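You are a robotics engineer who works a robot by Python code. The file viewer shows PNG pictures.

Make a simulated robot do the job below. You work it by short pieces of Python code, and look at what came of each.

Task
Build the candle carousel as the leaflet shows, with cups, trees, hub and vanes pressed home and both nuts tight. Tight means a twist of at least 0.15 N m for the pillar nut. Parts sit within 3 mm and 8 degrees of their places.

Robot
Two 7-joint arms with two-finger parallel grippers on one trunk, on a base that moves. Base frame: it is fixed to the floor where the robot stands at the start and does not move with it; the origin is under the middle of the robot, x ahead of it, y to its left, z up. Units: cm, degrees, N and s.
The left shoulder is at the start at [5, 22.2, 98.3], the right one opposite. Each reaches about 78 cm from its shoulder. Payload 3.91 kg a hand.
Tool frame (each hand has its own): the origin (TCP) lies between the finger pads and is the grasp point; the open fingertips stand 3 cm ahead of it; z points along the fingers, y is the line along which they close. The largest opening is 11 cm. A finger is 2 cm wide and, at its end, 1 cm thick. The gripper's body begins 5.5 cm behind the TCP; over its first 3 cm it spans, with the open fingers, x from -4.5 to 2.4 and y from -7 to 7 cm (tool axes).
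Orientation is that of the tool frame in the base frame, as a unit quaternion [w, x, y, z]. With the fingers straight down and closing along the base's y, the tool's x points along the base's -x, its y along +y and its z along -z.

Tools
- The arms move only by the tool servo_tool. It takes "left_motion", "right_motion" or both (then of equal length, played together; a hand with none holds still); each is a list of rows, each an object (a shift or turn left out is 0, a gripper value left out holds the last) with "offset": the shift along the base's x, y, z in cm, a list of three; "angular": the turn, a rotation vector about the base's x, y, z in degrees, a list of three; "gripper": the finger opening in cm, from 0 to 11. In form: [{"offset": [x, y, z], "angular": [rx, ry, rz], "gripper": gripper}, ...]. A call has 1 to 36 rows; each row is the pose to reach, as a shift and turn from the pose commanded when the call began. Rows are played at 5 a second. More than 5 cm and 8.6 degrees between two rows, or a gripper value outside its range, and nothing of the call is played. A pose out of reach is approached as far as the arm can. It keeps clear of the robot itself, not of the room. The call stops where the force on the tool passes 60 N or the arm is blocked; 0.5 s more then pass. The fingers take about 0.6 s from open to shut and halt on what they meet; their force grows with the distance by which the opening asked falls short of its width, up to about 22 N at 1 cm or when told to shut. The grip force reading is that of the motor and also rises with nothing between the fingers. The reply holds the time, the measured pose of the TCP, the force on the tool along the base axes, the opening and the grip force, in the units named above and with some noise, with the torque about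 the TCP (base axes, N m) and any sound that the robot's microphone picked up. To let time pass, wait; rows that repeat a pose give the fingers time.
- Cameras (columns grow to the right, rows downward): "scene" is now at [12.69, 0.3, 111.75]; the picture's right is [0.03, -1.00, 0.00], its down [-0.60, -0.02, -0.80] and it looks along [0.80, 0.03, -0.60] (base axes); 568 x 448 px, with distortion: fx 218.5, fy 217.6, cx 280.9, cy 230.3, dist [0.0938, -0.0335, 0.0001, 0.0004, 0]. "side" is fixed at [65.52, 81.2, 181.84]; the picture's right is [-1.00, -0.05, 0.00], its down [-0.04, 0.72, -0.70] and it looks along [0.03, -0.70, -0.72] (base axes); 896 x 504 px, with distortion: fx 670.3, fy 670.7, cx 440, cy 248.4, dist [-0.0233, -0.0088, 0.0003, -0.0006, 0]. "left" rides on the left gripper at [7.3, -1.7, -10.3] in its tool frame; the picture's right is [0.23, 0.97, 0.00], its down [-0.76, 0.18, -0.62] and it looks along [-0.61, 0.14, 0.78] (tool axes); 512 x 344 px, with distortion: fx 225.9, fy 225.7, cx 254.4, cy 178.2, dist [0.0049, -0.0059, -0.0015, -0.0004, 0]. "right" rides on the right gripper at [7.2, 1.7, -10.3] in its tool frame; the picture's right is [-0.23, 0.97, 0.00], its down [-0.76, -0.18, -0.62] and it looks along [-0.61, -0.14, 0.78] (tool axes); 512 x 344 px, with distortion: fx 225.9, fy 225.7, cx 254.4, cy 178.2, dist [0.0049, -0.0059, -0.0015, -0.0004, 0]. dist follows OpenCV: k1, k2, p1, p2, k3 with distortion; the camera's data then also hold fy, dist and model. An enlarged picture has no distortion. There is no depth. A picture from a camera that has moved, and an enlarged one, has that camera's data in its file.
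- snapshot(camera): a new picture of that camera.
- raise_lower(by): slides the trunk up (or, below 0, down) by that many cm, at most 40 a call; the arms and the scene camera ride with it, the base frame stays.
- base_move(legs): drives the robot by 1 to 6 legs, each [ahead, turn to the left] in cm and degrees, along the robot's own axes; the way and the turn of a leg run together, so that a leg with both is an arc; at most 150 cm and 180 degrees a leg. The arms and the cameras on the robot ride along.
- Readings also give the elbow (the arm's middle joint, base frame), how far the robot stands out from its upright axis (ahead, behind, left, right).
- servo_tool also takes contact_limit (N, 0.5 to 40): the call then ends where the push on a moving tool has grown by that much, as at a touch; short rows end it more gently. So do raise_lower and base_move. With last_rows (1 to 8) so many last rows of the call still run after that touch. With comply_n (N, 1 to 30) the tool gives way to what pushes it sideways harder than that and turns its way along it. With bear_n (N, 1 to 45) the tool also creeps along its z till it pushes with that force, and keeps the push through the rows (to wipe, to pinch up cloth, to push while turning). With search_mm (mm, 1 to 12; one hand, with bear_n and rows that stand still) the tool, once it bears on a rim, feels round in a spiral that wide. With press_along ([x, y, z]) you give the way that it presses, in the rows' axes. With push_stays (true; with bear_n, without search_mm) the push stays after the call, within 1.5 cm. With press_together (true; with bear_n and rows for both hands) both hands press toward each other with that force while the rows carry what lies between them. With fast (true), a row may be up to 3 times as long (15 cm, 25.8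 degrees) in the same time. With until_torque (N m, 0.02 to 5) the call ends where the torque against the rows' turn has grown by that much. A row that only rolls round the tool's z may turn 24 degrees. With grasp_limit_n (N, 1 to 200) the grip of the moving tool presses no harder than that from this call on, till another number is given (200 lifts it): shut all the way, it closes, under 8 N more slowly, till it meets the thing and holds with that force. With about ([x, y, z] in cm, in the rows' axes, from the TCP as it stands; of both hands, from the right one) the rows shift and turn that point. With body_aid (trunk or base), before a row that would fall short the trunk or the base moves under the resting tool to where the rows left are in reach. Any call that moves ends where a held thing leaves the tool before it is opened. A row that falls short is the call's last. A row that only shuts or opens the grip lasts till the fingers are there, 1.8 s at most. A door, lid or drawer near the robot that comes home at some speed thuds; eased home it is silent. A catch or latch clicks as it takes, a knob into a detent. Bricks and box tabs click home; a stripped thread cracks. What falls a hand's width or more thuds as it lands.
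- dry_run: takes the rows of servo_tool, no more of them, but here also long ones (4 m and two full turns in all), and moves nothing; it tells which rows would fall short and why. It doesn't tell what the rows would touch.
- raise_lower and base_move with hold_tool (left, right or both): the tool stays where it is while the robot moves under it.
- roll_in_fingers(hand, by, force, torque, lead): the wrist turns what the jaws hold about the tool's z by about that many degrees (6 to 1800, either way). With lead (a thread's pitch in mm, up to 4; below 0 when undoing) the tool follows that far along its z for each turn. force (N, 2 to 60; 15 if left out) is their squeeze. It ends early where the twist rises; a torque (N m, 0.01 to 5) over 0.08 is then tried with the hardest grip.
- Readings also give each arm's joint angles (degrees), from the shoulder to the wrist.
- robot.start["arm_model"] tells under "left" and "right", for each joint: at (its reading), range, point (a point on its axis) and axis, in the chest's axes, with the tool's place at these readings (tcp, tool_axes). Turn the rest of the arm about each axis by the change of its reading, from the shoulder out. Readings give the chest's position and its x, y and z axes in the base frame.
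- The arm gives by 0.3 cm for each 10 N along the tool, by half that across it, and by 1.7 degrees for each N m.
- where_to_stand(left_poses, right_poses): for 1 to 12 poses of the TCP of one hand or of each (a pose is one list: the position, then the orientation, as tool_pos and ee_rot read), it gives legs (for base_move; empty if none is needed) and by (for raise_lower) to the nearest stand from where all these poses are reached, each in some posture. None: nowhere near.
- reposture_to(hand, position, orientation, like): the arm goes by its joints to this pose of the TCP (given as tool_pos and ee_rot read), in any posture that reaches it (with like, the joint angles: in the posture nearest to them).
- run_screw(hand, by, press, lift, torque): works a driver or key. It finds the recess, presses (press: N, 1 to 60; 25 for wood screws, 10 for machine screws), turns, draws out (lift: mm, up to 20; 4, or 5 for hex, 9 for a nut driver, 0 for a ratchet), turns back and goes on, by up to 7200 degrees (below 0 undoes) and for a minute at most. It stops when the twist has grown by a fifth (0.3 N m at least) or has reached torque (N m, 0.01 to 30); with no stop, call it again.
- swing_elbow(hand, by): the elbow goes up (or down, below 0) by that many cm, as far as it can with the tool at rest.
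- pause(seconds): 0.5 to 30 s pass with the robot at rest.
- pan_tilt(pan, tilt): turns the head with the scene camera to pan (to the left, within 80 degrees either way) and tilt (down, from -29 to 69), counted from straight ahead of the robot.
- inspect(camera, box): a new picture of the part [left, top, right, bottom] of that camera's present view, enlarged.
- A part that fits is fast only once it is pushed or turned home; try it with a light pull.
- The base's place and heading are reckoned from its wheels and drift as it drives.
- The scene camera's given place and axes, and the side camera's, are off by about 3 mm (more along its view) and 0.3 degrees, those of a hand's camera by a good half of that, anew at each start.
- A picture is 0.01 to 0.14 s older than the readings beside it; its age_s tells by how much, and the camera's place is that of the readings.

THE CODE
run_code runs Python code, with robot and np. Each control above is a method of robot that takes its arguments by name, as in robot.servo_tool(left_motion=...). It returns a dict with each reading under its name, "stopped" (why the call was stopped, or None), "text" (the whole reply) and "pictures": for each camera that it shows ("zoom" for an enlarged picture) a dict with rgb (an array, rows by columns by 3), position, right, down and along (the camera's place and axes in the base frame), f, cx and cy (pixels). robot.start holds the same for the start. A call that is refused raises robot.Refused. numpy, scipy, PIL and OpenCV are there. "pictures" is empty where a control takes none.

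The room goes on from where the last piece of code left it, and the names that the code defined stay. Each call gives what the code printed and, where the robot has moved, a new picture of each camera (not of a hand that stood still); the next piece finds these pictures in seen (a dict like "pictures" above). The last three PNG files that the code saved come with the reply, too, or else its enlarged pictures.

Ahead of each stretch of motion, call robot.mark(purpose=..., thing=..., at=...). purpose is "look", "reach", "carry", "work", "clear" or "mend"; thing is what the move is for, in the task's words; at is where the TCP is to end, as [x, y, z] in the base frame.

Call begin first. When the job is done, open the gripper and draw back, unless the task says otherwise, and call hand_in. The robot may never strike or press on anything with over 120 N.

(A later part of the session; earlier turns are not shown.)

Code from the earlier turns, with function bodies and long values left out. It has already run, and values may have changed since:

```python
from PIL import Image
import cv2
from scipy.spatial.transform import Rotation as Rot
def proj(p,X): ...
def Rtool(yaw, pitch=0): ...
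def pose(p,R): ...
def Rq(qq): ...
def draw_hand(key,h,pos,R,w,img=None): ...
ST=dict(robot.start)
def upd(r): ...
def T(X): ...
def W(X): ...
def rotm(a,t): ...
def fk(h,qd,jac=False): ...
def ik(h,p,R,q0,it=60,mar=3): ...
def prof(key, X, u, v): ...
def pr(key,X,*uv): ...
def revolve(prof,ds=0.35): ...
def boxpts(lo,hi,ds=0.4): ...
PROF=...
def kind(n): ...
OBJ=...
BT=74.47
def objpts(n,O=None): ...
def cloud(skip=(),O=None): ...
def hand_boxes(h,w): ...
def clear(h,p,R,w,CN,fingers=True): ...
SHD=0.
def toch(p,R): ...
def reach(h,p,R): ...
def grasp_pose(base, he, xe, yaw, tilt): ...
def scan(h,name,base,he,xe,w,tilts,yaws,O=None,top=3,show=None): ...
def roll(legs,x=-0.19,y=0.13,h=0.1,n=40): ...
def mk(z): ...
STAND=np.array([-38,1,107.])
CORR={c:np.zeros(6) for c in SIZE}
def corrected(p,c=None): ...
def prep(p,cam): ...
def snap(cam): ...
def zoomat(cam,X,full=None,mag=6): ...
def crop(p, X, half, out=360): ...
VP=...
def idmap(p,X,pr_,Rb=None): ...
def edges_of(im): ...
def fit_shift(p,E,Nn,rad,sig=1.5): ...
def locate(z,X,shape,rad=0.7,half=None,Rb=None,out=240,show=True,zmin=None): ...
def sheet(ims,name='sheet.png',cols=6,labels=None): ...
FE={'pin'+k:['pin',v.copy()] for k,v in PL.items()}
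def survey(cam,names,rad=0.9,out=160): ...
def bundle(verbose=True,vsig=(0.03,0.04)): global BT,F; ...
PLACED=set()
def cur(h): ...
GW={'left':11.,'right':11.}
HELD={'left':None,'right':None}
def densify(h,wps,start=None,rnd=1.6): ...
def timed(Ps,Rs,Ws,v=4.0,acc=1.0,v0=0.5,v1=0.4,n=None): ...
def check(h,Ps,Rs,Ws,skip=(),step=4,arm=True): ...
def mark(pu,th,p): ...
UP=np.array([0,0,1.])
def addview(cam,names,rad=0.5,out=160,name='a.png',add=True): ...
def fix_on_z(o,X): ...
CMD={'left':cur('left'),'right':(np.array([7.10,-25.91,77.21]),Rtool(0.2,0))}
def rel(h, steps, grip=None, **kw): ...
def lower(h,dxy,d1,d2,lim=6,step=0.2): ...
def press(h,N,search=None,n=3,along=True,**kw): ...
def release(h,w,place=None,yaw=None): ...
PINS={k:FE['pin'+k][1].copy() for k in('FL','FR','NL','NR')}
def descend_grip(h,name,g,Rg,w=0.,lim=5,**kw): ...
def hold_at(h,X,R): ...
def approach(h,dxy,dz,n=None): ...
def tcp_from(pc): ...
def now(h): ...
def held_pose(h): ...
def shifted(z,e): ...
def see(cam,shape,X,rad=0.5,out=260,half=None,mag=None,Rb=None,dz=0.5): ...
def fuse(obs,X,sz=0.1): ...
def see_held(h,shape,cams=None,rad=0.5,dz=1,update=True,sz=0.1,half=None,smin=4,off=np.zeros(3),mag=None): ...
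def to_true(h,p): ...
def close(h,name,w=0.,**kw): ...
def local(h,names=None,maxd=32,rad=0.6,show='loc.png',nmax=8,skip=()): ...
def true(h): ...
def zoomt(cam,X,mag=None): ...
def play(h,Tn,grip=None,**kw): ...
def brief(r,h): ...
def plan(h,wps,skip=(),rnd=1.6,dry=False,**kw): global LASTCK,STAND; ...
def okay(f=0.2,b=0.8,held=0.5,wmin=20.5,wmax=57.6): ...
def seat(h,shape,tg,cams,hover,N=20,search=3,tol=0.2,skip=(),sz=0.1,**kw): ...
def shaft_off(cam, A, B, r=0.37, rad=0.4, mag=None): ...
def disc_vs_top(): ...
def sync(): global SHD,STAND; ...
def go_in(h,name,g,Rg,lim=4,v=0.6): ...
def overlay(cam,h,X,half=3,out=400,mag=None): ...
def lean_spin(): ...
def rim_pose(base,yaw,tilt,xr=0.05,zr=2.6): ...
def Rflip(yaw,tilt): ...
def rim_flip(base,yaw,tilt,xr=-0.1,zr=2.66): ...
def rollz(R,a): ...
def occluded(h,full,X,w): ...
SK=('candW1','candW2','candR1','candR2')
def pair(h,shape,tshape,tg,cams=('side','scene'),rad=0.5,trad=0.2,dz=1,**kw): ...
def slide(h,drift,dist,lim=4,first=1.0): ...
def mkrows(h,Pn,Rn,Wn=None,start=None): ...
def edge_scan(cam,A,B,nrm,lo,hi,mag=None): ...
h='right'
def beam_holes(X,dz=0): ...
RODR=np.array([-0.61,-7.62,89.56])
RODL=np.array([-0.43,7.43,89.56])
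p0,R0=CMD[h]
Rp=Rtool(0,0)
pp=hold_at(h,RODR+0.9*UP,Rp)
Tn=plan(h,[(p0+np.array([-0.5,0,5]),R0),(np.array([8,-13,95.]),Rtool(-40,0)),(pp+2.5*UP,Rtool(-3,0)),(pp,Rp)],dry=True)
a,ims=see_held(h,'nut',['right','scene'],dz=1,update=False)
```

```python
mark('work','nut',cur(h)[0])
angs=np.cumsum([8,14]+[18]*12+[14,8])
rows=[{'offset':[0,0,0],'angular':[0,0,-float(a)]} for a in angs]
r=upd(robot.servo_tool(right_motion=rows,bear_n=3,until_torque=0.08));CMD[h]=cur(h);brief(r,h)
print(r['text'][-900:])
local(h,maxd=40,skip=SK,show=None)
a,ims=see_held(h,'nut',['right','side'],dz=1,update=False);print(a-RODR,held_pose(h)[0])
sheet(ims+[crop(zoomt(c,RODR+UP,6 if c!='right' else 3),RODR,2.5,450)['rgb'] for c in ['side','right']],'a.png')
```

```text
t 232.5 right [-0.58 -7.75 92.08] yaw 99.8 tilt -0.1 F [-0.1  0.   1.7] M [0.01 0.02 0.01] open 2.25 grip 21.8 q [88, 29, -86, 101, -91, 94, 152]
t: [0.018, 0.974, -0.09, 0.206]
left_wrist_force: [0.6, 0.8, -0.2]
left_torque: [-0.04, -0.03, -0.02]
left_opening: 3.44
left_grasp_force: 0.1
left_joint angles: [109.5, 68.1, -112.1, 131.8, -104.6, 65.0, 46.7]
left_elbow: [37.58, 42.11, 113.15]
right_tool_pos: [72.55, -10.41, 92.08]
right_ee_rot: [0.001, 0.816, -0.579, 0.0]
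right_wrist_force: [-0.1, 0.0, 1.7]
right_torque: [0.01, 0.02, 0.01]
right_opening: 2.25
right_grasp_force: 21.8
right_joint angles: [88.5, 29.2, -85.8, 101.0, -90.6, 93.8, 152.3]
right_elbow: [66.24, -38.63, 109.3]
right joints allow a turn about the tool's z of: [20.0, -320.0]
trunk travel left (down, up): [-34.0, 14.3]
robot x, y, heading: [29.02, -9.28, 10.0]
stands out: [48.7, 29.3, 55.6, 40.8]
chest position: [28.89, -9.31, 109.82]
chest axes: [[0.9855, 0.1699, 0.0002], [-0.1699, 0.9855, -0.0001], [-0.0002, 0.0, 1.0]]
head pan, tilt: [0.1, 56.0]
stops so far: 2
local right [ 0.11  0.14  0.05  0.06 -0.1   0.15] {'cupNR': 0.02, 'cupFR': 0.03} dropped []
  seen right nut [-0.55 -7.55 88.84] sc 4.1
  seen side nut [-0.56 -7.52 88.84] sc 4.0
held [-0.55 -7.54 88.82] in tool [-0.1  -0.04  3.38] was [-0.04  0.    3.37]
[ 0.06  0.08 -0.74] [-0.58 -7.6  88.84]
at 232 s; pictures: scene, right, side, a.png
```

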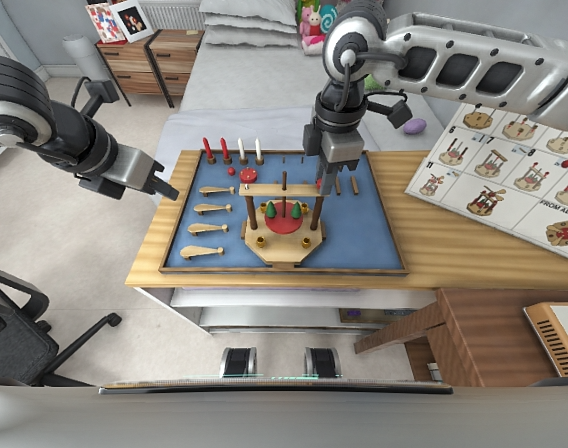

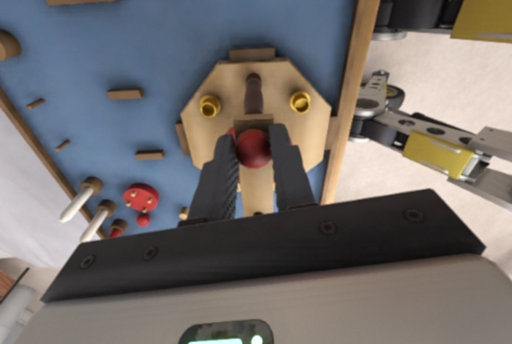

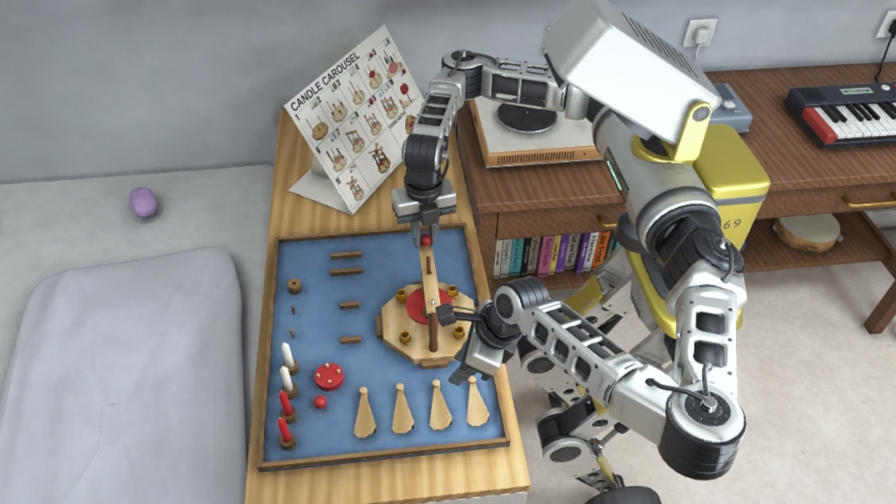

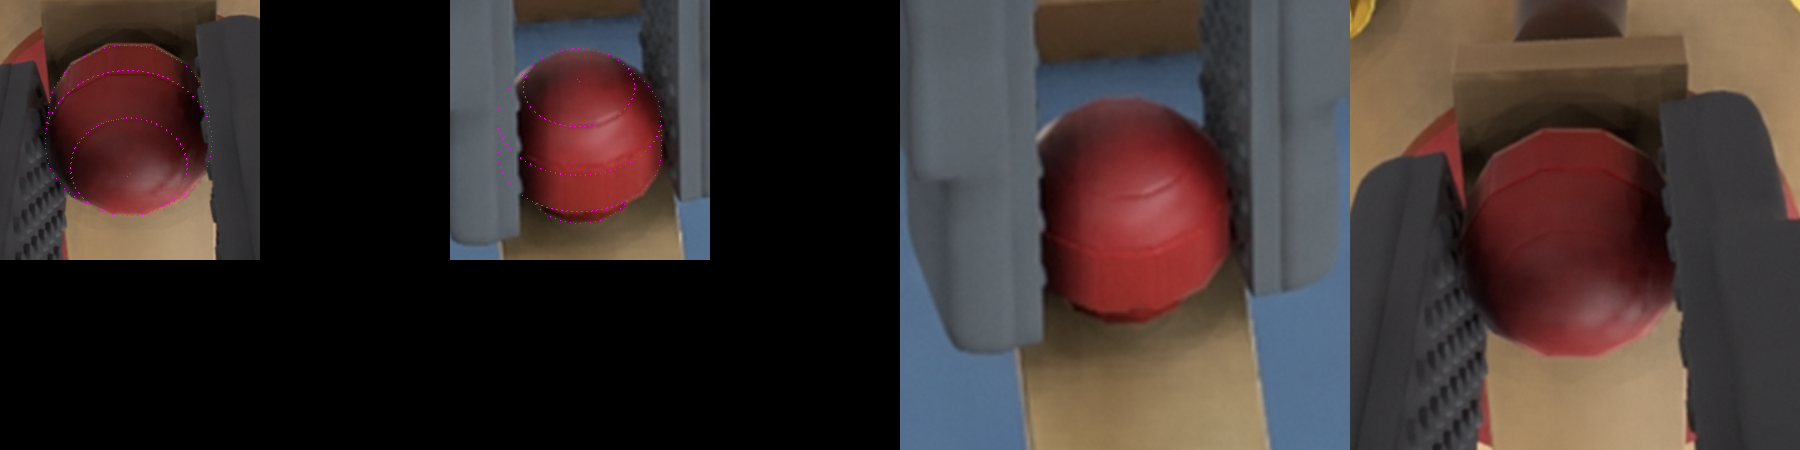

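```python
r=upd(robot.roll_in_fingers(hand='right',by=900,force=15,torque=0.24,lead=0.8));CMD[h]=cur(h);brief(r,h)
t=r['text'];print(t[:700]);print('...',t[-700:]);print({k:v for k,v in r.items() if k not in('text','pictures') and not k.startswith('left')})
```

```text
t 283.3 right [-0.51 -7.82 91.87] yaw 99.6 tilt 0.2 F [-0.7  0.  -0.8] M [0.04 0.01 0.02] open 3.57 grip 0.0 q [77, 28, -72, 102, -100, 103, 152]
   >> fingers rolled: 900.0 | strokes: 6
t: 283.3
left_tool_pos: [64.37, 19.11, 92.12]
left_ee_rot: [0.018, 0.974, -0.09, 0.206]
left_wrist_force: [0.4, -0.4, -0.8]
left_mean force: [0.1, 0.02, -0.33]
left_torque: [0.01, 0.06, 0.01]
left_opening: 3.44
left_grasp_force: 0.2
left_joint angles: [109.2, 68.1, -112.3, 131.8, -104.9, 64.9, 46.8]
left_elbow: [37.45, 42.17, 113.45]
right_tool_pos: [72.63, -10.47, 91.87]
right_ee_rot: [-0.004, 0.814, -0.58, 0.001]
right_wrist_force: [-0.7, -0.1, -0.8]
right_mean force: [0.04, 0.11, -0.01]
right_torque: [0.04, 0.02, 0.02]
right_opening: 3.57
right_grasp_force: 0.0
right_joint angles: [76.6, 27.6, -71.9, 101.7, -99.8, 103.4, 151.6]
right_elbow: [66.17, -37.95, 104.42]
trunk travel left (down,
... .9, 46.8]
left_elbow: [37.45, 42.17, 113.45]
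right_tool_pos: [72.63, -10.47, 91.87]
right_ee_rot: [-0.004, 0.814, -0.58, 0.001]
right_wrist_force: [-0.7, -0.1, -0.8]
right_mean force: [0.04, 0.11, -0.01]
right_torque: [0.04, 0.02, 0.02]
right_opening: 3.57
right_grasp_force: 0.0
right_joint angles: [76.6, 27.6, -71.9, 101.7, -99.8, 103.4, 151.6]
right_elbow: [66.17, -37.95, 104.42]
trunk travel left (down, up): [-33.9, 14.3]
robot x, y, heading: [29.02, -9.28, 10.0]
stands out: [48.7, 29.3, 55.6, 40.8]
chest position: [28.97, -9.35, 109.97]
chest axes: [[0.9855, 0.1699, 0.0], [-0.1699, 0.9855, 0.0], [0.0, 0.0, 1.0]]
head pan, tilt: [0.1, 56.0]
stops so far: 2
fingers rolled: 900.0
strokes: 6
{'stopped': None, 't': 283.3, 'right_tool_pos': [72.63, -10.47, 91.87], 'right_ee_rot': [-0.004, 0.814, -0.58, 0.001], 'right_wrist_force': [-0.7, -0.1, -0.8], 'right_mean force': [0.04, 0.11, -0.01], 'right_torque': [0.04, 0.02, 0.02], 'right_opening': 3.57, 'right_grasp_force': 0.0, 'right_joint angles': [76.6, 27.6, -71.9, 101.7, -99.8, 103.4, 151.6], 'right_elbow': [66.17, -37.95, 104.42], 'trunk travel left (down, up)': [-33.9, 14.3], 'robot x, y, heading': [29.02, -9.28, 10.0], 'stands out': [48.7, 29.3, 55.6, 40.8], 'chest position': [28.97, -9.35, 109.97], 'chest axes': [[0.9855, 0.1699, 0.0], [-0.1699, 0.9855, 0.0], [0.0, 0.0, 1.0]], 'head pan, tilt': [0.1, 56.0], 'stops so far': 2, 'fingers rolled': 900.0, 'strokes': 6}
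at 283 s; pictures: scene, right, side
```

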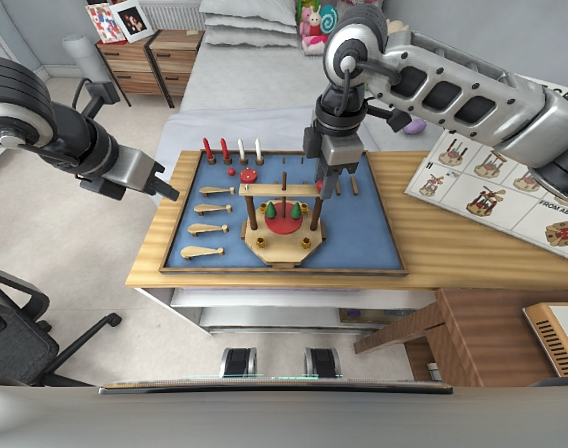

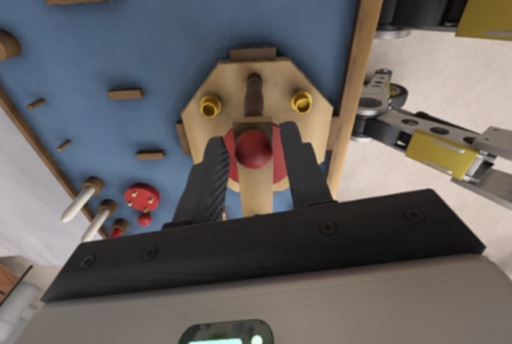

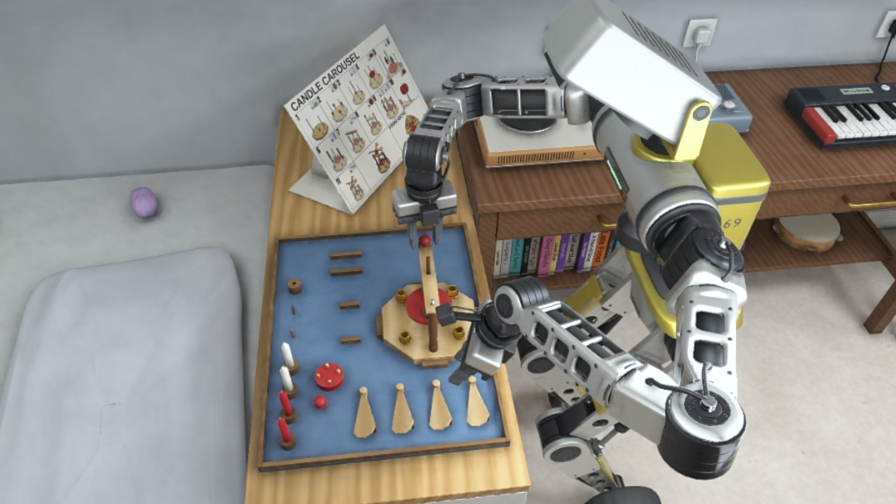

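```python
HELD[h]=None;GW[h]=3.57
local(h,maxd=40,skip=SK,show=None)
Xn=np.array([RODR[0],RODR[1],88.7])
ob=[see(c,'nut',Xn,0.4,dz=1)[1] for c in ['right','side','scene']];print(fuse([o for o in ob if o['sc']>3],Xn,0.5),true(h)[0])
sheet([o['im'] for o in ob],'b.png')
sheet([crop(zoomt(c,RODR+UP,6 if c!='right' else 3),RODR,2.5,550)['rgb'] for c in ['side','scene','right']],'a.png')
```

```text
local right [ 0.21  0.02  0.08  0.01 -0.14  0.13] {'cupNR': 0.02, 'cupFR': 0.03} dropped []
  seen right nut [-0.54 -7.61 88.7 ] sc 5.3
  seen side nut [-0.59 -7.43 88.7 ] sc 5.1
  seen scene nut [-0.8  -7.55 88.7 ] sc 2.7
[-0.57 -7.54 88.59] [-0.58 -7.66 91.91]
at 283 s; pictures: b.png, a.png
```

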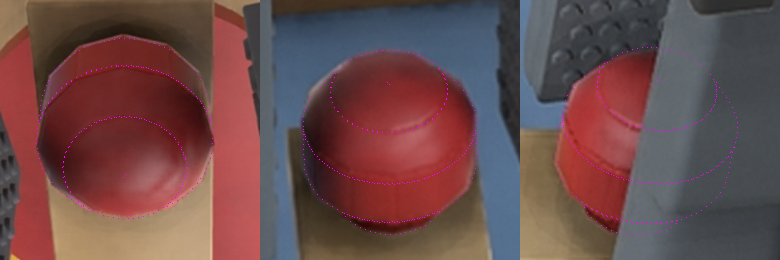

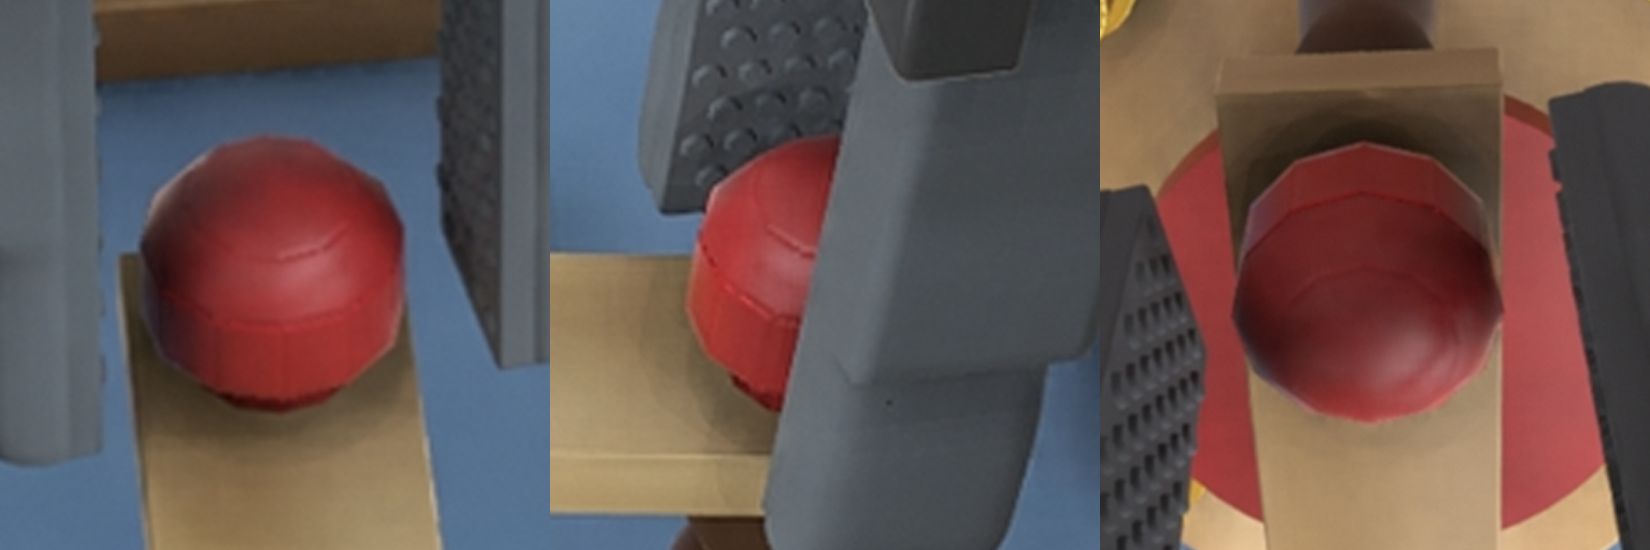

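```python
def back(h,A,w,dz=0.):
    n=int(np.ceil(A/21))+1;t=np.arange(1,n+1)/n;s=0.5*t+0.5*(1-np.cos(np.pi*t))/2
    while np.diff(np.r_[0,s]).max()*A>23.8: n+=1;t=np.arange(1,n+1)/n;s=0.5*t+0.5*(1-np.cos(np.pi*t))/2
    rows=[{'offset':[0,0,0],'angular':[0,0,float(a*A)],'gripper':w} for a in s]
    rows.append({'offset':[0,0,0],'angular':[0,0,float(A)],'gripper':0})
    r=upd(robot.servo_tool(**{h+'_motion':rows},grasp_limit_n=200));CMD[h]=cur(h);GW[h]=0;brief(r,h);return r
def twist(h,A,step,tq,**kw):
    n=int(np.ceil(A/step));rows=[{'offset':[0,0,0],'angular':[0,0,-float(A*(i+1)/n)]} for i in range(n)]
    q0=ST[h+'_joint angles'][6];r=upd(robot.servo_tool(**{h+'_motion':rows},until_torque=tq,**kw));CMD[h]=cur(h);brief(r,h);print('  turned',round(ST[h+'_joint angles'][6]-q0,1),'Mz',ST[h+'_torque'][2],r['stopped']);return r
r=back(h,180,3.57)
if not r['stopped']: r=twist(h,175,7,0.18)
print(r['text'][-500:])
```

```text
t 286.2 right [-0.49 -7.83 91.82] yaw -80.2 tilt 0.2 F [3.4 0.8 0.1] M [-0.01  0.    0.  ] open 2.25 grip 22.3 q [84, 29, -80, 101, -94, 98, -28]
t 287.2 right [-0.66 -7.69 91.76] yaw -91.4 tilt 0.4 F [ 1.1 -0.4  0.1] M [ 0.04 -0.03 -0.1 ] open 2.24 grip 21.7 q [83, 29, -80, 101, -94, 98, -17]
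   >> stopped in row 3 (right hand): the torque grew by the amount asked; the commanded pose is now the measured one
  turned 11.0 Mz -0.1 stopped in row 3 (right hand): the torque grew by the amount asked; the commanded pose is now the measured one
ght_elbow: [66.19, -38.42, 106.79]
right joints allow a turn about the tool's z of: [190.0, -150.0]
trunk travel left (down, up): [-33.9, 14.4]
robot x, y, heading: [29.01, -9.29, 10.0]
stands out: [48.5, 29.3, 55.6, 40.9]
chest position: [28.97, -9.45, 109.68]
chest axes: [[0.9855, 0.1699, -0.0001], [-0.1699, 0.9855, 0.0], [0.0001, 0.0, 1.0]]
head pan, tilt: [0.1, 56.0]
stops so far: 2
stopped in row 3 (right hand): the torque grew by the amount asked; the commanded pose is now the measured one
at 287 s; pictures: scene, right, side
```

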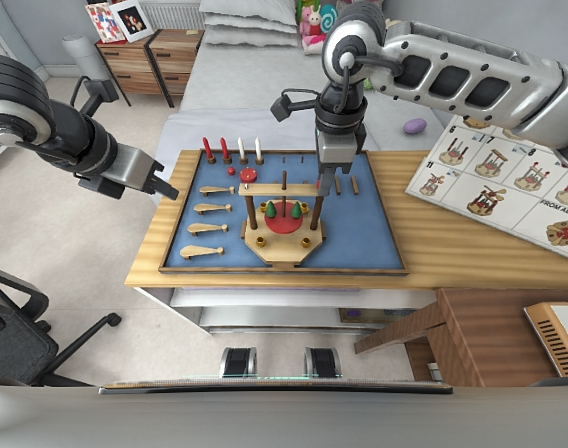

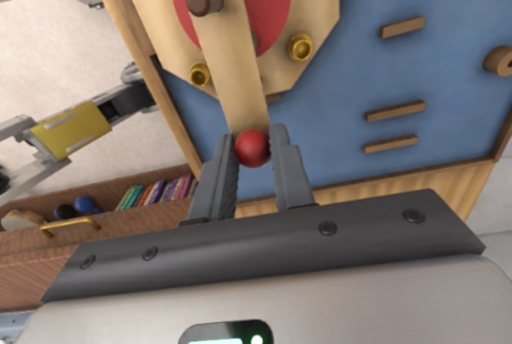

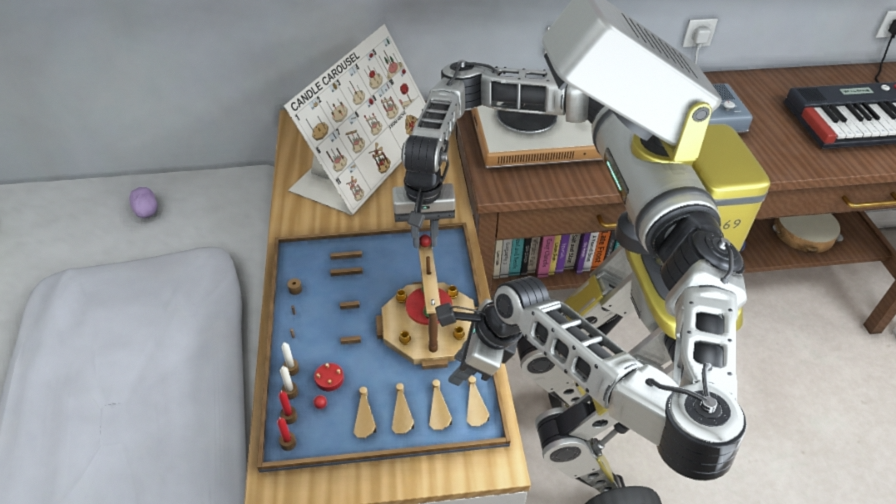

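```python
def snug(h,goal=0.21,nmax=6,step=4):
    for i in range(nmax):
        rows=[{'offset':[0,0,0],'angular':[0,0,-step]}]
        r=upd(robot.servo_tool(**{h+'_motion':rows}));CMD[h]=(CMD[h][0],Rot.from_euler('z',-step,degrees=True)*CMD[h][1])
        m=[ST[h+'_torque'][2]]+[robot.snapshot(camera=h).get(h+'_torque',[0,0,np.nan])[2] for _ in range(3)]
        print('j7',ST[h+'_joint angles'][6],'Mz',m,'F',ST[h+'_wrist_force'],'open',ST[h+'_opening'],r['stopped'],[l for l in r['text'].split('\n') if 'heard' in l])
        if np.nanmean(m)>=goal or r['stopped'] or 'heard' in r['text']: break
    return r
r=snug(h,0.20,4,4)
```

```text
j7 -13.4 Mz [0.16, nan, nan, nan] F [1.9, 0.1, 1.2] open 2.24 None []
j7 -9.4 Mz [0.23, nan, nan, nan] F [4.3, 1.2, 0.7] open 2.24 None []
at 288 s; pictures: scene, right, side
```

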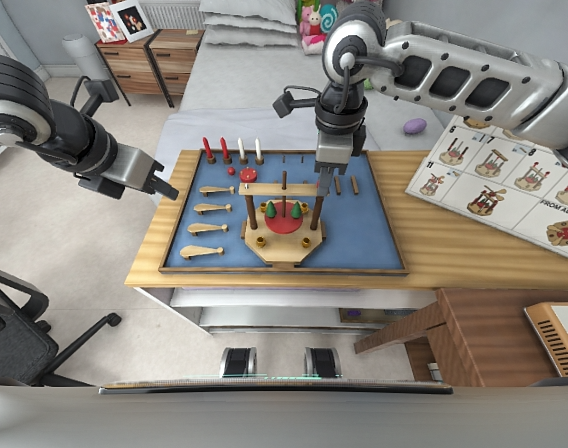

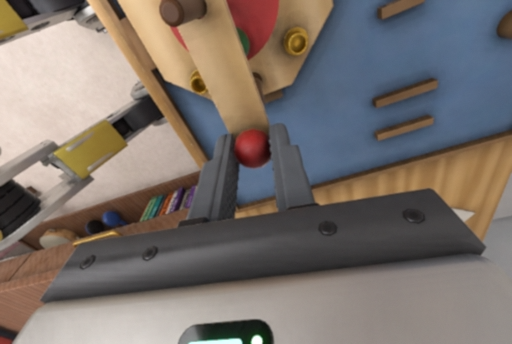

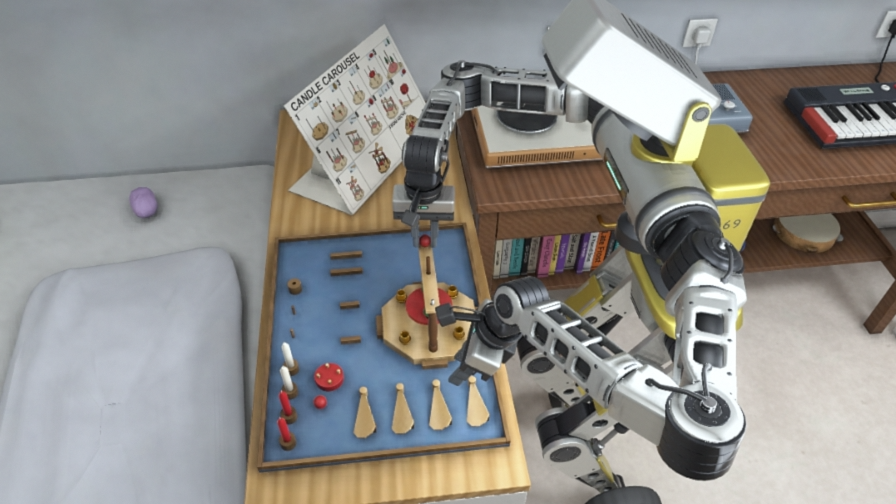

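```python
print(PROF['cand'],VP['cand'],CORR)
OBJ['nutR']=[np.array([-0.59,-7.6,88.63]),0.];PLACED.add('nutR')
sync();print(STAND,SHD)
S0,H0=STAND.copy(),SHD
O2={k:[np.array(v[0]),v[1]] for k,v in OBJ.items()};O2['nutL']=[np.array([-0.43,7.43,88.63]),0.]
CNp=cloud(skip=SK,O=O2)
def wd(p,R,turn,h='left'):
    sh=S0+Rot.from_euler('z',H0+turn,degrees=True).apply([5,22.2 if h=='left' else -22.2,0]);return np.linalg.norm(p+R.apply([0,0,-19.])-sh)
# reach of the candles against tilt and base turn
for turn in [0,-15,-25,-32]:
    print('turn',turn,{n:[round(wd(*grasp_pose(OBJ[n][0],6.3,0,0,t),turn),1) for t in (0,10,20,30,35,40)] for n in SK})
for cn in ['NL','NR','FL','FR']:
    tg=np.r_[PINS[cn][:2],BT+1.1]
    for tilt in [0,10,20,35]:
        out=[]
        for fl in (0,1):
            ok=[]
            for yaw in range(-180,180,15):
                R=Rflip(yaw,tilt) if fl else Rtool(yaw,tilt);p=tg+6.3*UP-R.apply([0,0,3.-0.0])
                m=min(min(clear('left',p+dz*UP,R,2.8,CNp)[0][0],clear('left',p+dz*UP,R,2.8,CNp)[1][0]) for dz in (0,2))
                if m>0.9: ok.append(yaw)
            out.append(ok)
        print(cn,tilt,'plain',out[0],'flip',out[1] if tilt else '')
```

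```text
[(0.68, 0), (0.68, 7.7), (0.25, 8.6), (0, 9.1)] [(0.68, 2.0), (0.68, 7.7), (0.25, 8.6)] {'scene': array([ 0.09,  0.2 , -0.01,  0.19, -0.01,  0.06]), 'side': array([-0.07, -0.12, -0.46, -0.  ,  0.25,  0.02]), 'left': array([-0.05,  0.25, -0.07,  0.14,  0.1 ,  0.16]), 'right': array([ 0.02, -0.2 ,  0.07, -0.15,  0.19, -0.09])}
[-43.38   0.37 109.67] 0.3172742381287709
turn 0 {'candW1': [np.float64(66.9), np.float64(63.2), np.float64(59.8), np.float64(56.7), np.float64(55.4), np.float64(54.2)], 'candW2': [np.float64(67.9), np.float64(64.2), np.float64(60.8), np.float64(57.8), np.float64(56.5), np.float64(55.4)], 'candR1': [np.float64(66.3), np.float64(62.5), np.float64(59.0), np.float64(55.9), np.float64(54.6), np.float64(53.4)], 'candR2': [np.float64(66.4), np.float64(62.7), np.float64(59.2), np.float64(56.1), np.float64(54.7), np.float64(53.5)]}
turn -15 {'candW1': [np.float64(61.2), np.float64(57.5), np.float64(54.0), np.float64(51.0), np.float64(49.7), np.float64(48.6)], 'candW2': [np.float64(62.0), np.float64(58.4), np.float64(55.0), np.float64(52.0), np.float64(50.7), np.float64(49.6)], 'candR1': [np.float64(60.8), np.float64(57.1), np.float64(53.6), np.float64(50.6), np.float64(49.2), np.float64(48.1)], 'candR2': [np.float64(60.8), np.float64(57.0), np.float64(53.6), np.float64(50.5), np.float64(49.2), np.float64(48.0)]}
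turn -25 {'candW1': [np.float64(57.6), np.float64(53.9), np.float64(50.5), np.float64(47.5), np.float64(46.2), np.float64(45.1)], 'candW2': [np.float64(58.4), np.float64(54.7), np.float64(51.3), np.float64(48.4), np.float64(47.1), np.float64(46.0)], 'candR1': [np.float64(57.6), np.float64(53.9), np.float64(50.5), np.float64(47.5), np.float64(46.2), np.float64(45.1)], 'candR2': [np.float64(57.4), np.float64(53.7), np.float64(50.2), np.float64(47.2), np.float64(45.9), np.float64(44.8)]}
turn -32 {'candW1': [np.float64(55.4), np.float64(51.7), np.float64(48.3), np.float64(45.3), np.float64(44.0), np.float64(42.9)], 'candW2': [np.float64(56.0), np.float64(52.3), np.float64(48.9), np.float64(46.0), np.float64(44.7), np.float64(43.7)], 'candR1': [np.float64(55.8), np.float64(52.1), np.float64(48.7), np.float64(45.7), np.float64(44.4), np.float64(43.4)], 'candR2': [np.float64(55.3), np.float64(51.6), np.float64(48.2), np.float64(45.2), np.float64(43.9), np.float64(42.8)]}
NL 0 plain [-180, -165, -150, -135, -120, -15, 60, 165] flip 
NL 10 plain [-30, -15, 0, 15, 30, 45, 60] flip [-30, -15, 0, 15, 30, 45, 60]
NL 20 plain [-60, -45, -30, -15, 0, 15, 30, 45, 60] flip [-60, -45, -30, -15, 0, 15, 30, 45, 60]
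NL 35 plain [-75, -60, -45, -30, -15, 0, 15, 30, 45, 60] flip [-75, -60, -45, -30, -15, 0, 15, 30, 45, 60]
NR 0 plain [-180, -165, 15, 120, 135, 150, 165] flip 
NR 10 plain [-60, -45, -30, -15, 0, 15, 30] flip [-60, -45, -30, -15, 0, 15, 30]
NR 20 plain [-60, -45, -30, -15, 0, 15, 30, 45] flip [-60, -45, -30, -15, 0, 15, 30, 45]
NR 35 plain [-60, -45, -30, -15, 0, 15, 30, 45, 60, 75] flip [-60, -45, -30, -15, 0, 15, 30, 45, 60, 75]
FL 0 plain [-60, -45, -30, -15, 0, 15, 120] flip 
FL 10 plain [-180, -165, -150, 120, 135, 150, 165] flip [-180, -165, -150, 120, 135, 150, 165]
FL 20 plain [-180, -165, -150, -135, 120, 135, 150, 165] flip [-180, -165, -150, -135, 120, 135, 150, 165]
FL 35 plain [-180, -165, -150, -135, -120, -105, 120, 135, 150, 165] flip [-180, -165, -150, -135, -120, -105, 120, 135, 150, 165]
FR 0 plain [-165, -120, -15, 0, 15, 30, 45, 60, 165] flip 
FR 10 plain [-180, -165, -150, -135, -120, 150, 165] flip [-180, -165, -150, -135, -120, 150, 165]
FR 20 plain [-180, -165, -150, -135, -120, 135, 150, 165] flip [-180, -165, -150, -135, -120, 135, 150, 165]
FR 35 plain [-180, -165, -150, -135, -120, 105, 120, 135, 150, 165] flip [-180, -165, -150, -135, -120, 105, 120, 135, 150, 165]
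at 288 s; pictures: none, as the robot has not moved
```

```python
ps=snap('scene');pd=snap('side')
z1=prep(robot.inspect(camera='scene',box=[130,250,470,448])['pictures']['zoom'],'scene')
z2=prep(robot.inspect(camera='side',box=[430,60,896,504])['pictures']['zoom'],'side')
print(z1['rgb'].shape,z2['rgb'].shape)
def floor_grid(z,zz,name):
    im=z['rgb'].copy()
    for rad in (20,25,30,35,40):
        a=np.radians(np.arange(0,360,2));X=np.c_[STAND[0]+rad*np.cos(a),STAND[1]+rad*np.sin(a),np.full(len(a),zz)]
        m=(X-z['position'])@z['along']>5
        for x,y in np.round(proj(z,X[m])).astype(int):
            if 0<=x<im.shape[1] and 0<=y<im.shape[0]: cv2.circle(im,(int(x),int(y)),1,(255,0,255) if rad%10==0 else (0,255,255),-1)
    Image.fromarray(im).save(name)
floor_grid(z1,3,'a.png');floor_grid(z2,3,'b.png')
```

```text
(447, 568, 3) (506, 896, 3)
at 288 s; pictures: a.png, b.png
```

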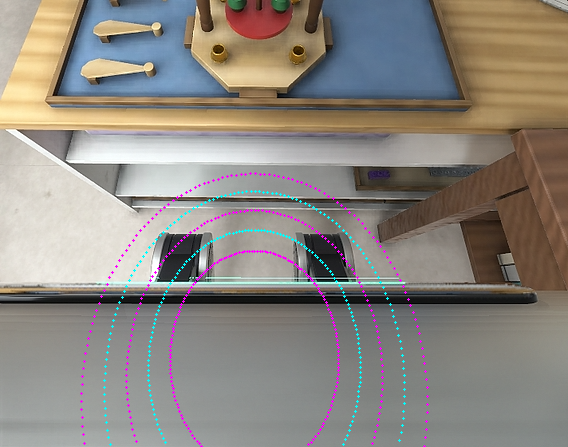

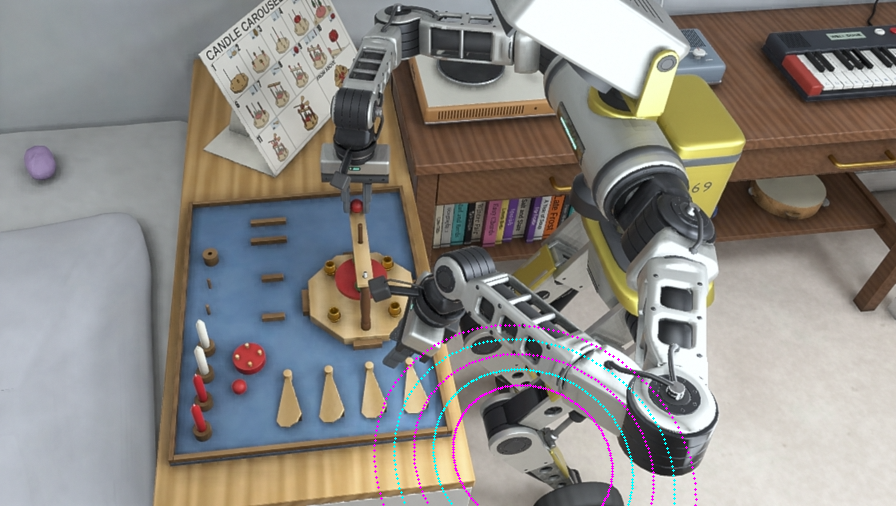

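```python
sheet([crop(zoomt(c,RODR+UP,6 if c!='right' else 4),RODR,2.2,500)['rgb'] for c in ['side','right']],'a.png')
CN_=cloud(skip=('nutL',))
gN=OBJ['nutL'][0]+3.45*UP
for yaw in range(-180,-59,15):
    print(yaw,clear('left',gN,Rtool(yaw,0),3.6,CN_),end='\n')
print(CMD['left'][0],cur('left')[0],GW)
```

```text
-180 ((-0.0, 'tip', 'hub'), (3.11, 'rail', 'candW1'))
-165 ((0.14, 'tip', 'hub'), (2.18, 'rail', 'candW1'))
-150 ((0.65, 'tip', 'hub'), (1.0, 'rail', 'candW1'))
-135 ((1.31, 'tip', 'hub'), (0.55, 'rail', 'candW1'))
-120 ((1.69, 'finger', 'holdcandW1'), (0.76, 'rail', 'candW1'))
-105 ((1.39, 'finger', 'holdcandR2'), (0.56, 'rail', 'candW1'))
-90 ((1.07, 'finger', 'holdcandR2'), (0.05, 'rail', 'candR2'))
-75 ((1.11, 'tip', 'hub'), (0.27, 'rail', 'candR2'))
-60 ((0.48, 'tip', 'hub'), (0.2, 'rail', 'candR2'))
[-4. 23. 92.] [-3.76 22.72 92.11] {'left': 3.4, 'right': 0}
at 288 s; pictures: a.png
```

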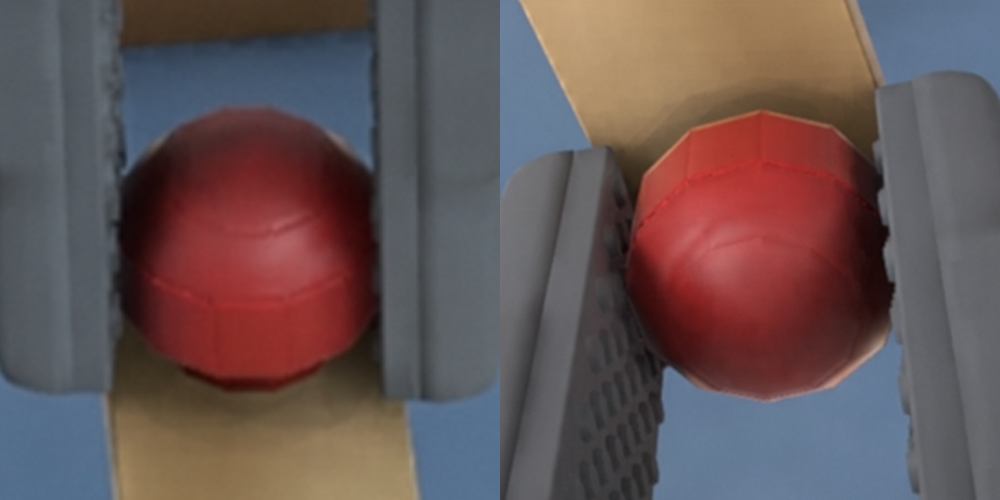

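```python
def play2(TL,TR,**kw):
    r=upd(robot.servo_tool(left_motion=mkrows('left',*TL),right_motion=mkrows('right',*TR),**kw))
    for hh,Tn in (('left',TL),('right',TR)):
        CMD[hh]=(Tn[0][-1],Tn[1][-1]) if not r['stopped'] else cur(hh);GW[hh]=float(Tn[2][-1]);brief(r,hh);print('   miss',cur(hh)[0]-Tn[0][-1])
    return r
mark('clear','nut',np.array([-6,-20,97.]))
r=upd(robot.servo_tool(right_motion=[{'gripper':3.6}]));GW['right']=3.6;brief(r,'right');CMD['right']=cur('right')
p0,R0=CMD['right']
wR=[(p0+4.5*UP,R0),(np.array([-7,-21,98.]),Rtool(-80,0))]
wL=[(np.array([6,21,93.]),Rtool(180,-14),3.4),(np.array([14,18.5,91.]),Rtool(-155,-4),3.4)]
TL=plan('left',wL,n=11,dry=True);okL=okay()
TR=plan('right',wR,n=11,skip=('nutR',),dry=True);okR=okay()
if okL and okR:
    mark('reach','nut',gN)
    r=play2(TL,TR)
    print(ST['robot x, y, heading'],ST['left_elbow'],ST['right_elbow'])
```

```text
t 288.9 right [-0.82 -7.8  91.68] yaw -99.1 tilt 0.2 F [ 0.4  0.3 -0.2] M [0.01 0.01 0.03] open 3.62 grip 0.1 q [83, 29, -80, 101, -94, 98, -9]
check {'f': (4, '', '', 0.0), 'b': (4, '', '', 0.0), 'held': (9,), 'arm': (9,), 'w': (27.4, 51.5)} 0.02 [100.0, 25.0, -108.0, 65.0, -79.0, 79.0, 63.0] rows 11
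dry: every row is in reach
check {'f': (0.12, 'tip', 'beam', 0.0), 'b': (4, '', '', 0.0), 'held': (9,), 'arm': (9,), 'w': (32.1, 40.1)} 0.0 [86.0, 56.0, -70.0, 121.0, -83.0, 105.0, -34.0] rows 11
dry: every row is in reach
NOT RUN
at 289 s; pictures: scene, right, side
```

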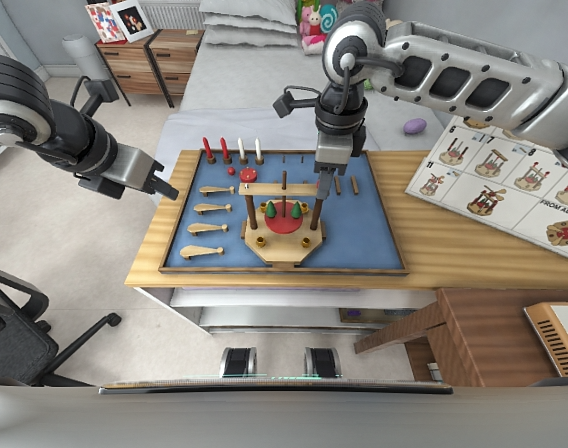

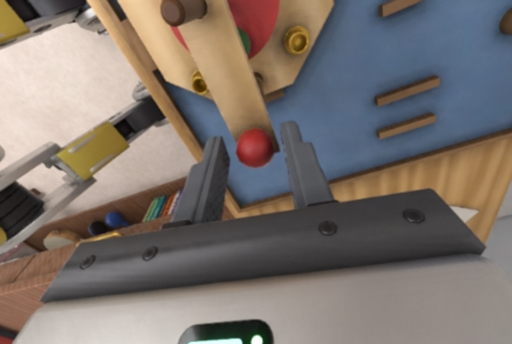

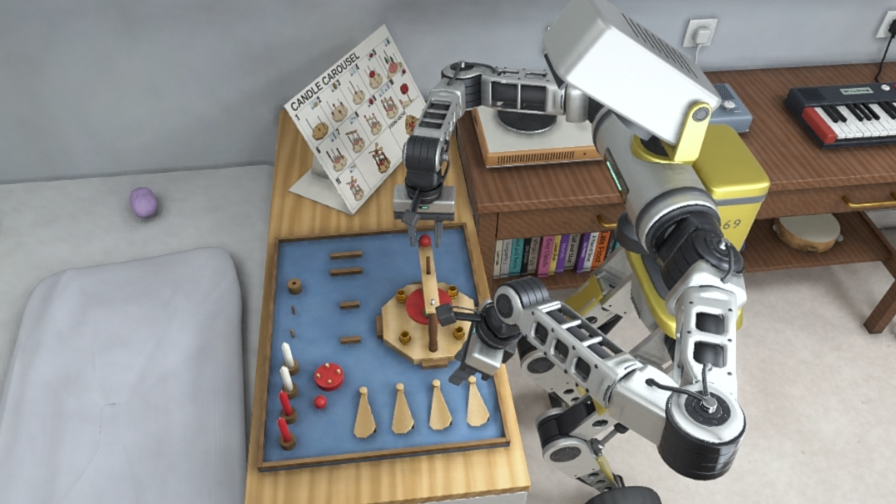

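```python
mark('reach','nut',gN)
r=play2(TL,TR)
print(ST['robot x, y, heading'],ST['left_elbow'],ST['right_elbow'])
if not r['stopped']:
    r=upd(robot.base_move(legs=[[0,-32]],hold_tool='both'));brief(r,'left');brief(r,'right');print(r['text'][-700:])
```

```text
t 291.6 left [14.11 18.45 91.13] yaw -154.7 tilt -3.7 F [-0.4 -0.7  1.5] M [ 0.    0.   -0.01] open 3.44 grip 0.1 q [99, 24, -107, 64, -80, 80, 63]
   miss [ 0.11 -0.05  0.13]
t 291.6 right [ -6.74 -21.08  98.07] yaw -79.8 tilt 0.2 F [-0.3 -1.2  0.5] M [-0.   -0.01  0.03] open 3.62 grip 0.0 q [90, 57, -74, 121, -82, 104, -35]
   miss [ 0.26 -0.08  0.07]
[29.02, -9.28, 10.0] [55.6, 28.66, 113.87] [59.17, -51.12, 109.94]
t 296.9 left [14.27 17.95 91.06] yaw -155.7 tilt -3.9 F [0.9 0.1 0.5] M [ 0.    0.01 -0.04] open 3.44 grip 0.1 q [111, 82, -113, 101, -91, 86, 75]
t 296.9 right [ -7.03 -21.23  98.13] yaw -80.5 tilt 0.1 F [ 0.5  0.  -0.5] M [ 0.02 -0.05 -0.01] open 3.62 grip 0.1 q [93, 12, -80, 89, -87, 100, -54]
1
left_joint angles: [110.8, 81.9, -112.6, 100.6, -91.3, 86.3, 74.7]
left_elbow: [58.78, 34.06, 111.24]
right_tool_pos: [68.41, -24.77, 98.13]
right_ee_rot: [0.0, 0.581, 0.814, -0.002]
right_wrist_force: [0.5, 0.1, -0.5]
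right_torque: [0.03, -0.05, -0.01]
right_opening: 3.62
right_grasp_force: 0.1
right_joint angles: [93.2, 11.5, -80.5, 88.7, -86.9, 100.4, -53.7]
right_elbow: [50.65, -46.62, 111.84]
trunk travel left (down, up): [-34.1, 14.2]
robot x, y, heading: [29.24, -9.54, -22.6]
stands out: [48.2, 29.3, 57.2, 32.1]
chest position: [29.06, -9.39, 109.82]
chest axes: [[0.9235, -0.3837, 0.0001], [0.3837, 0.9235, 0.0001], [-0.0001, -0.0001, 1.0]]
head pan, tilt: [0.1, 56.0]
stops so far: 2
at 297 s; pictures: scene, right, left, side
```

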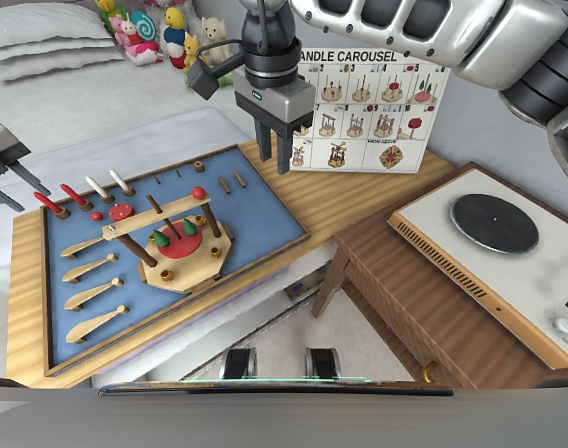

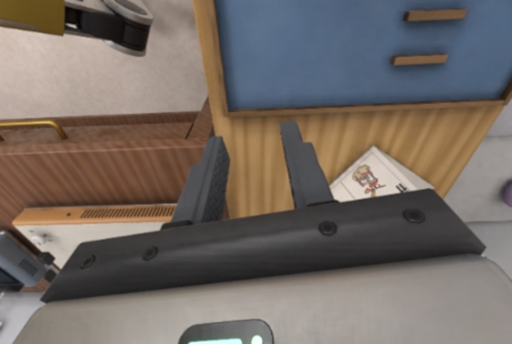

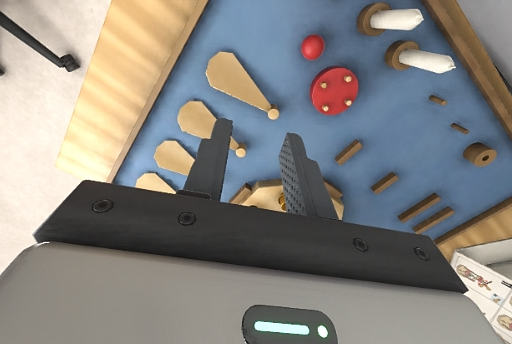

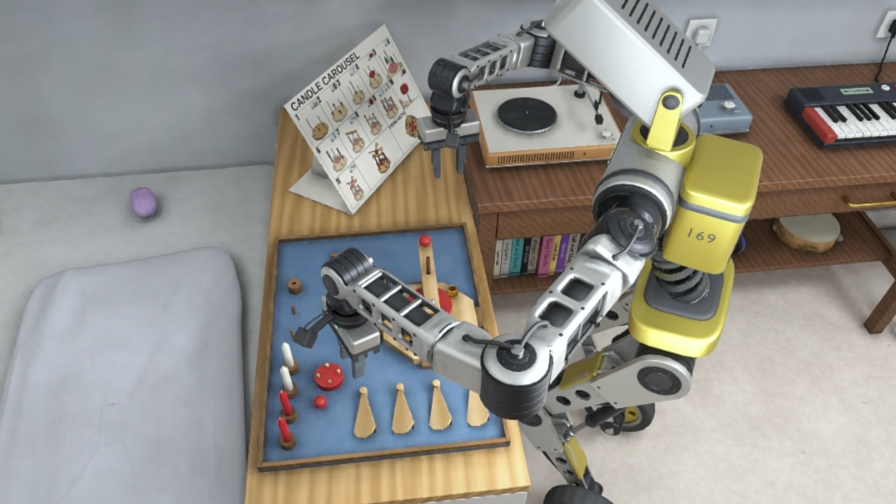

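```python
z=robot.inspect(camera='scene',box=[285,100,380,175])['pictures']['zoom'];Image.fromarray(z['rgb']).resize((1136,896),Image.LANCZOS).save('a.png')
z=robot.inspect(camera='scene',box=[345,100,440,175])['pictures']['zoom'];Image.fromarray(z['rgb']).resize((1136,896),Image.LANCZOS).save('b.png')
mark('look','carousel',cur('left')[0])
r=upd(robot.pan_tilt(pan=42,tilt=46));sync();print(STAND,SHD)
```

```text
[-43.3    0.42 109.82] -32.03213067185216
at 298 s; pictures: scene, side, a.png, b.png
```

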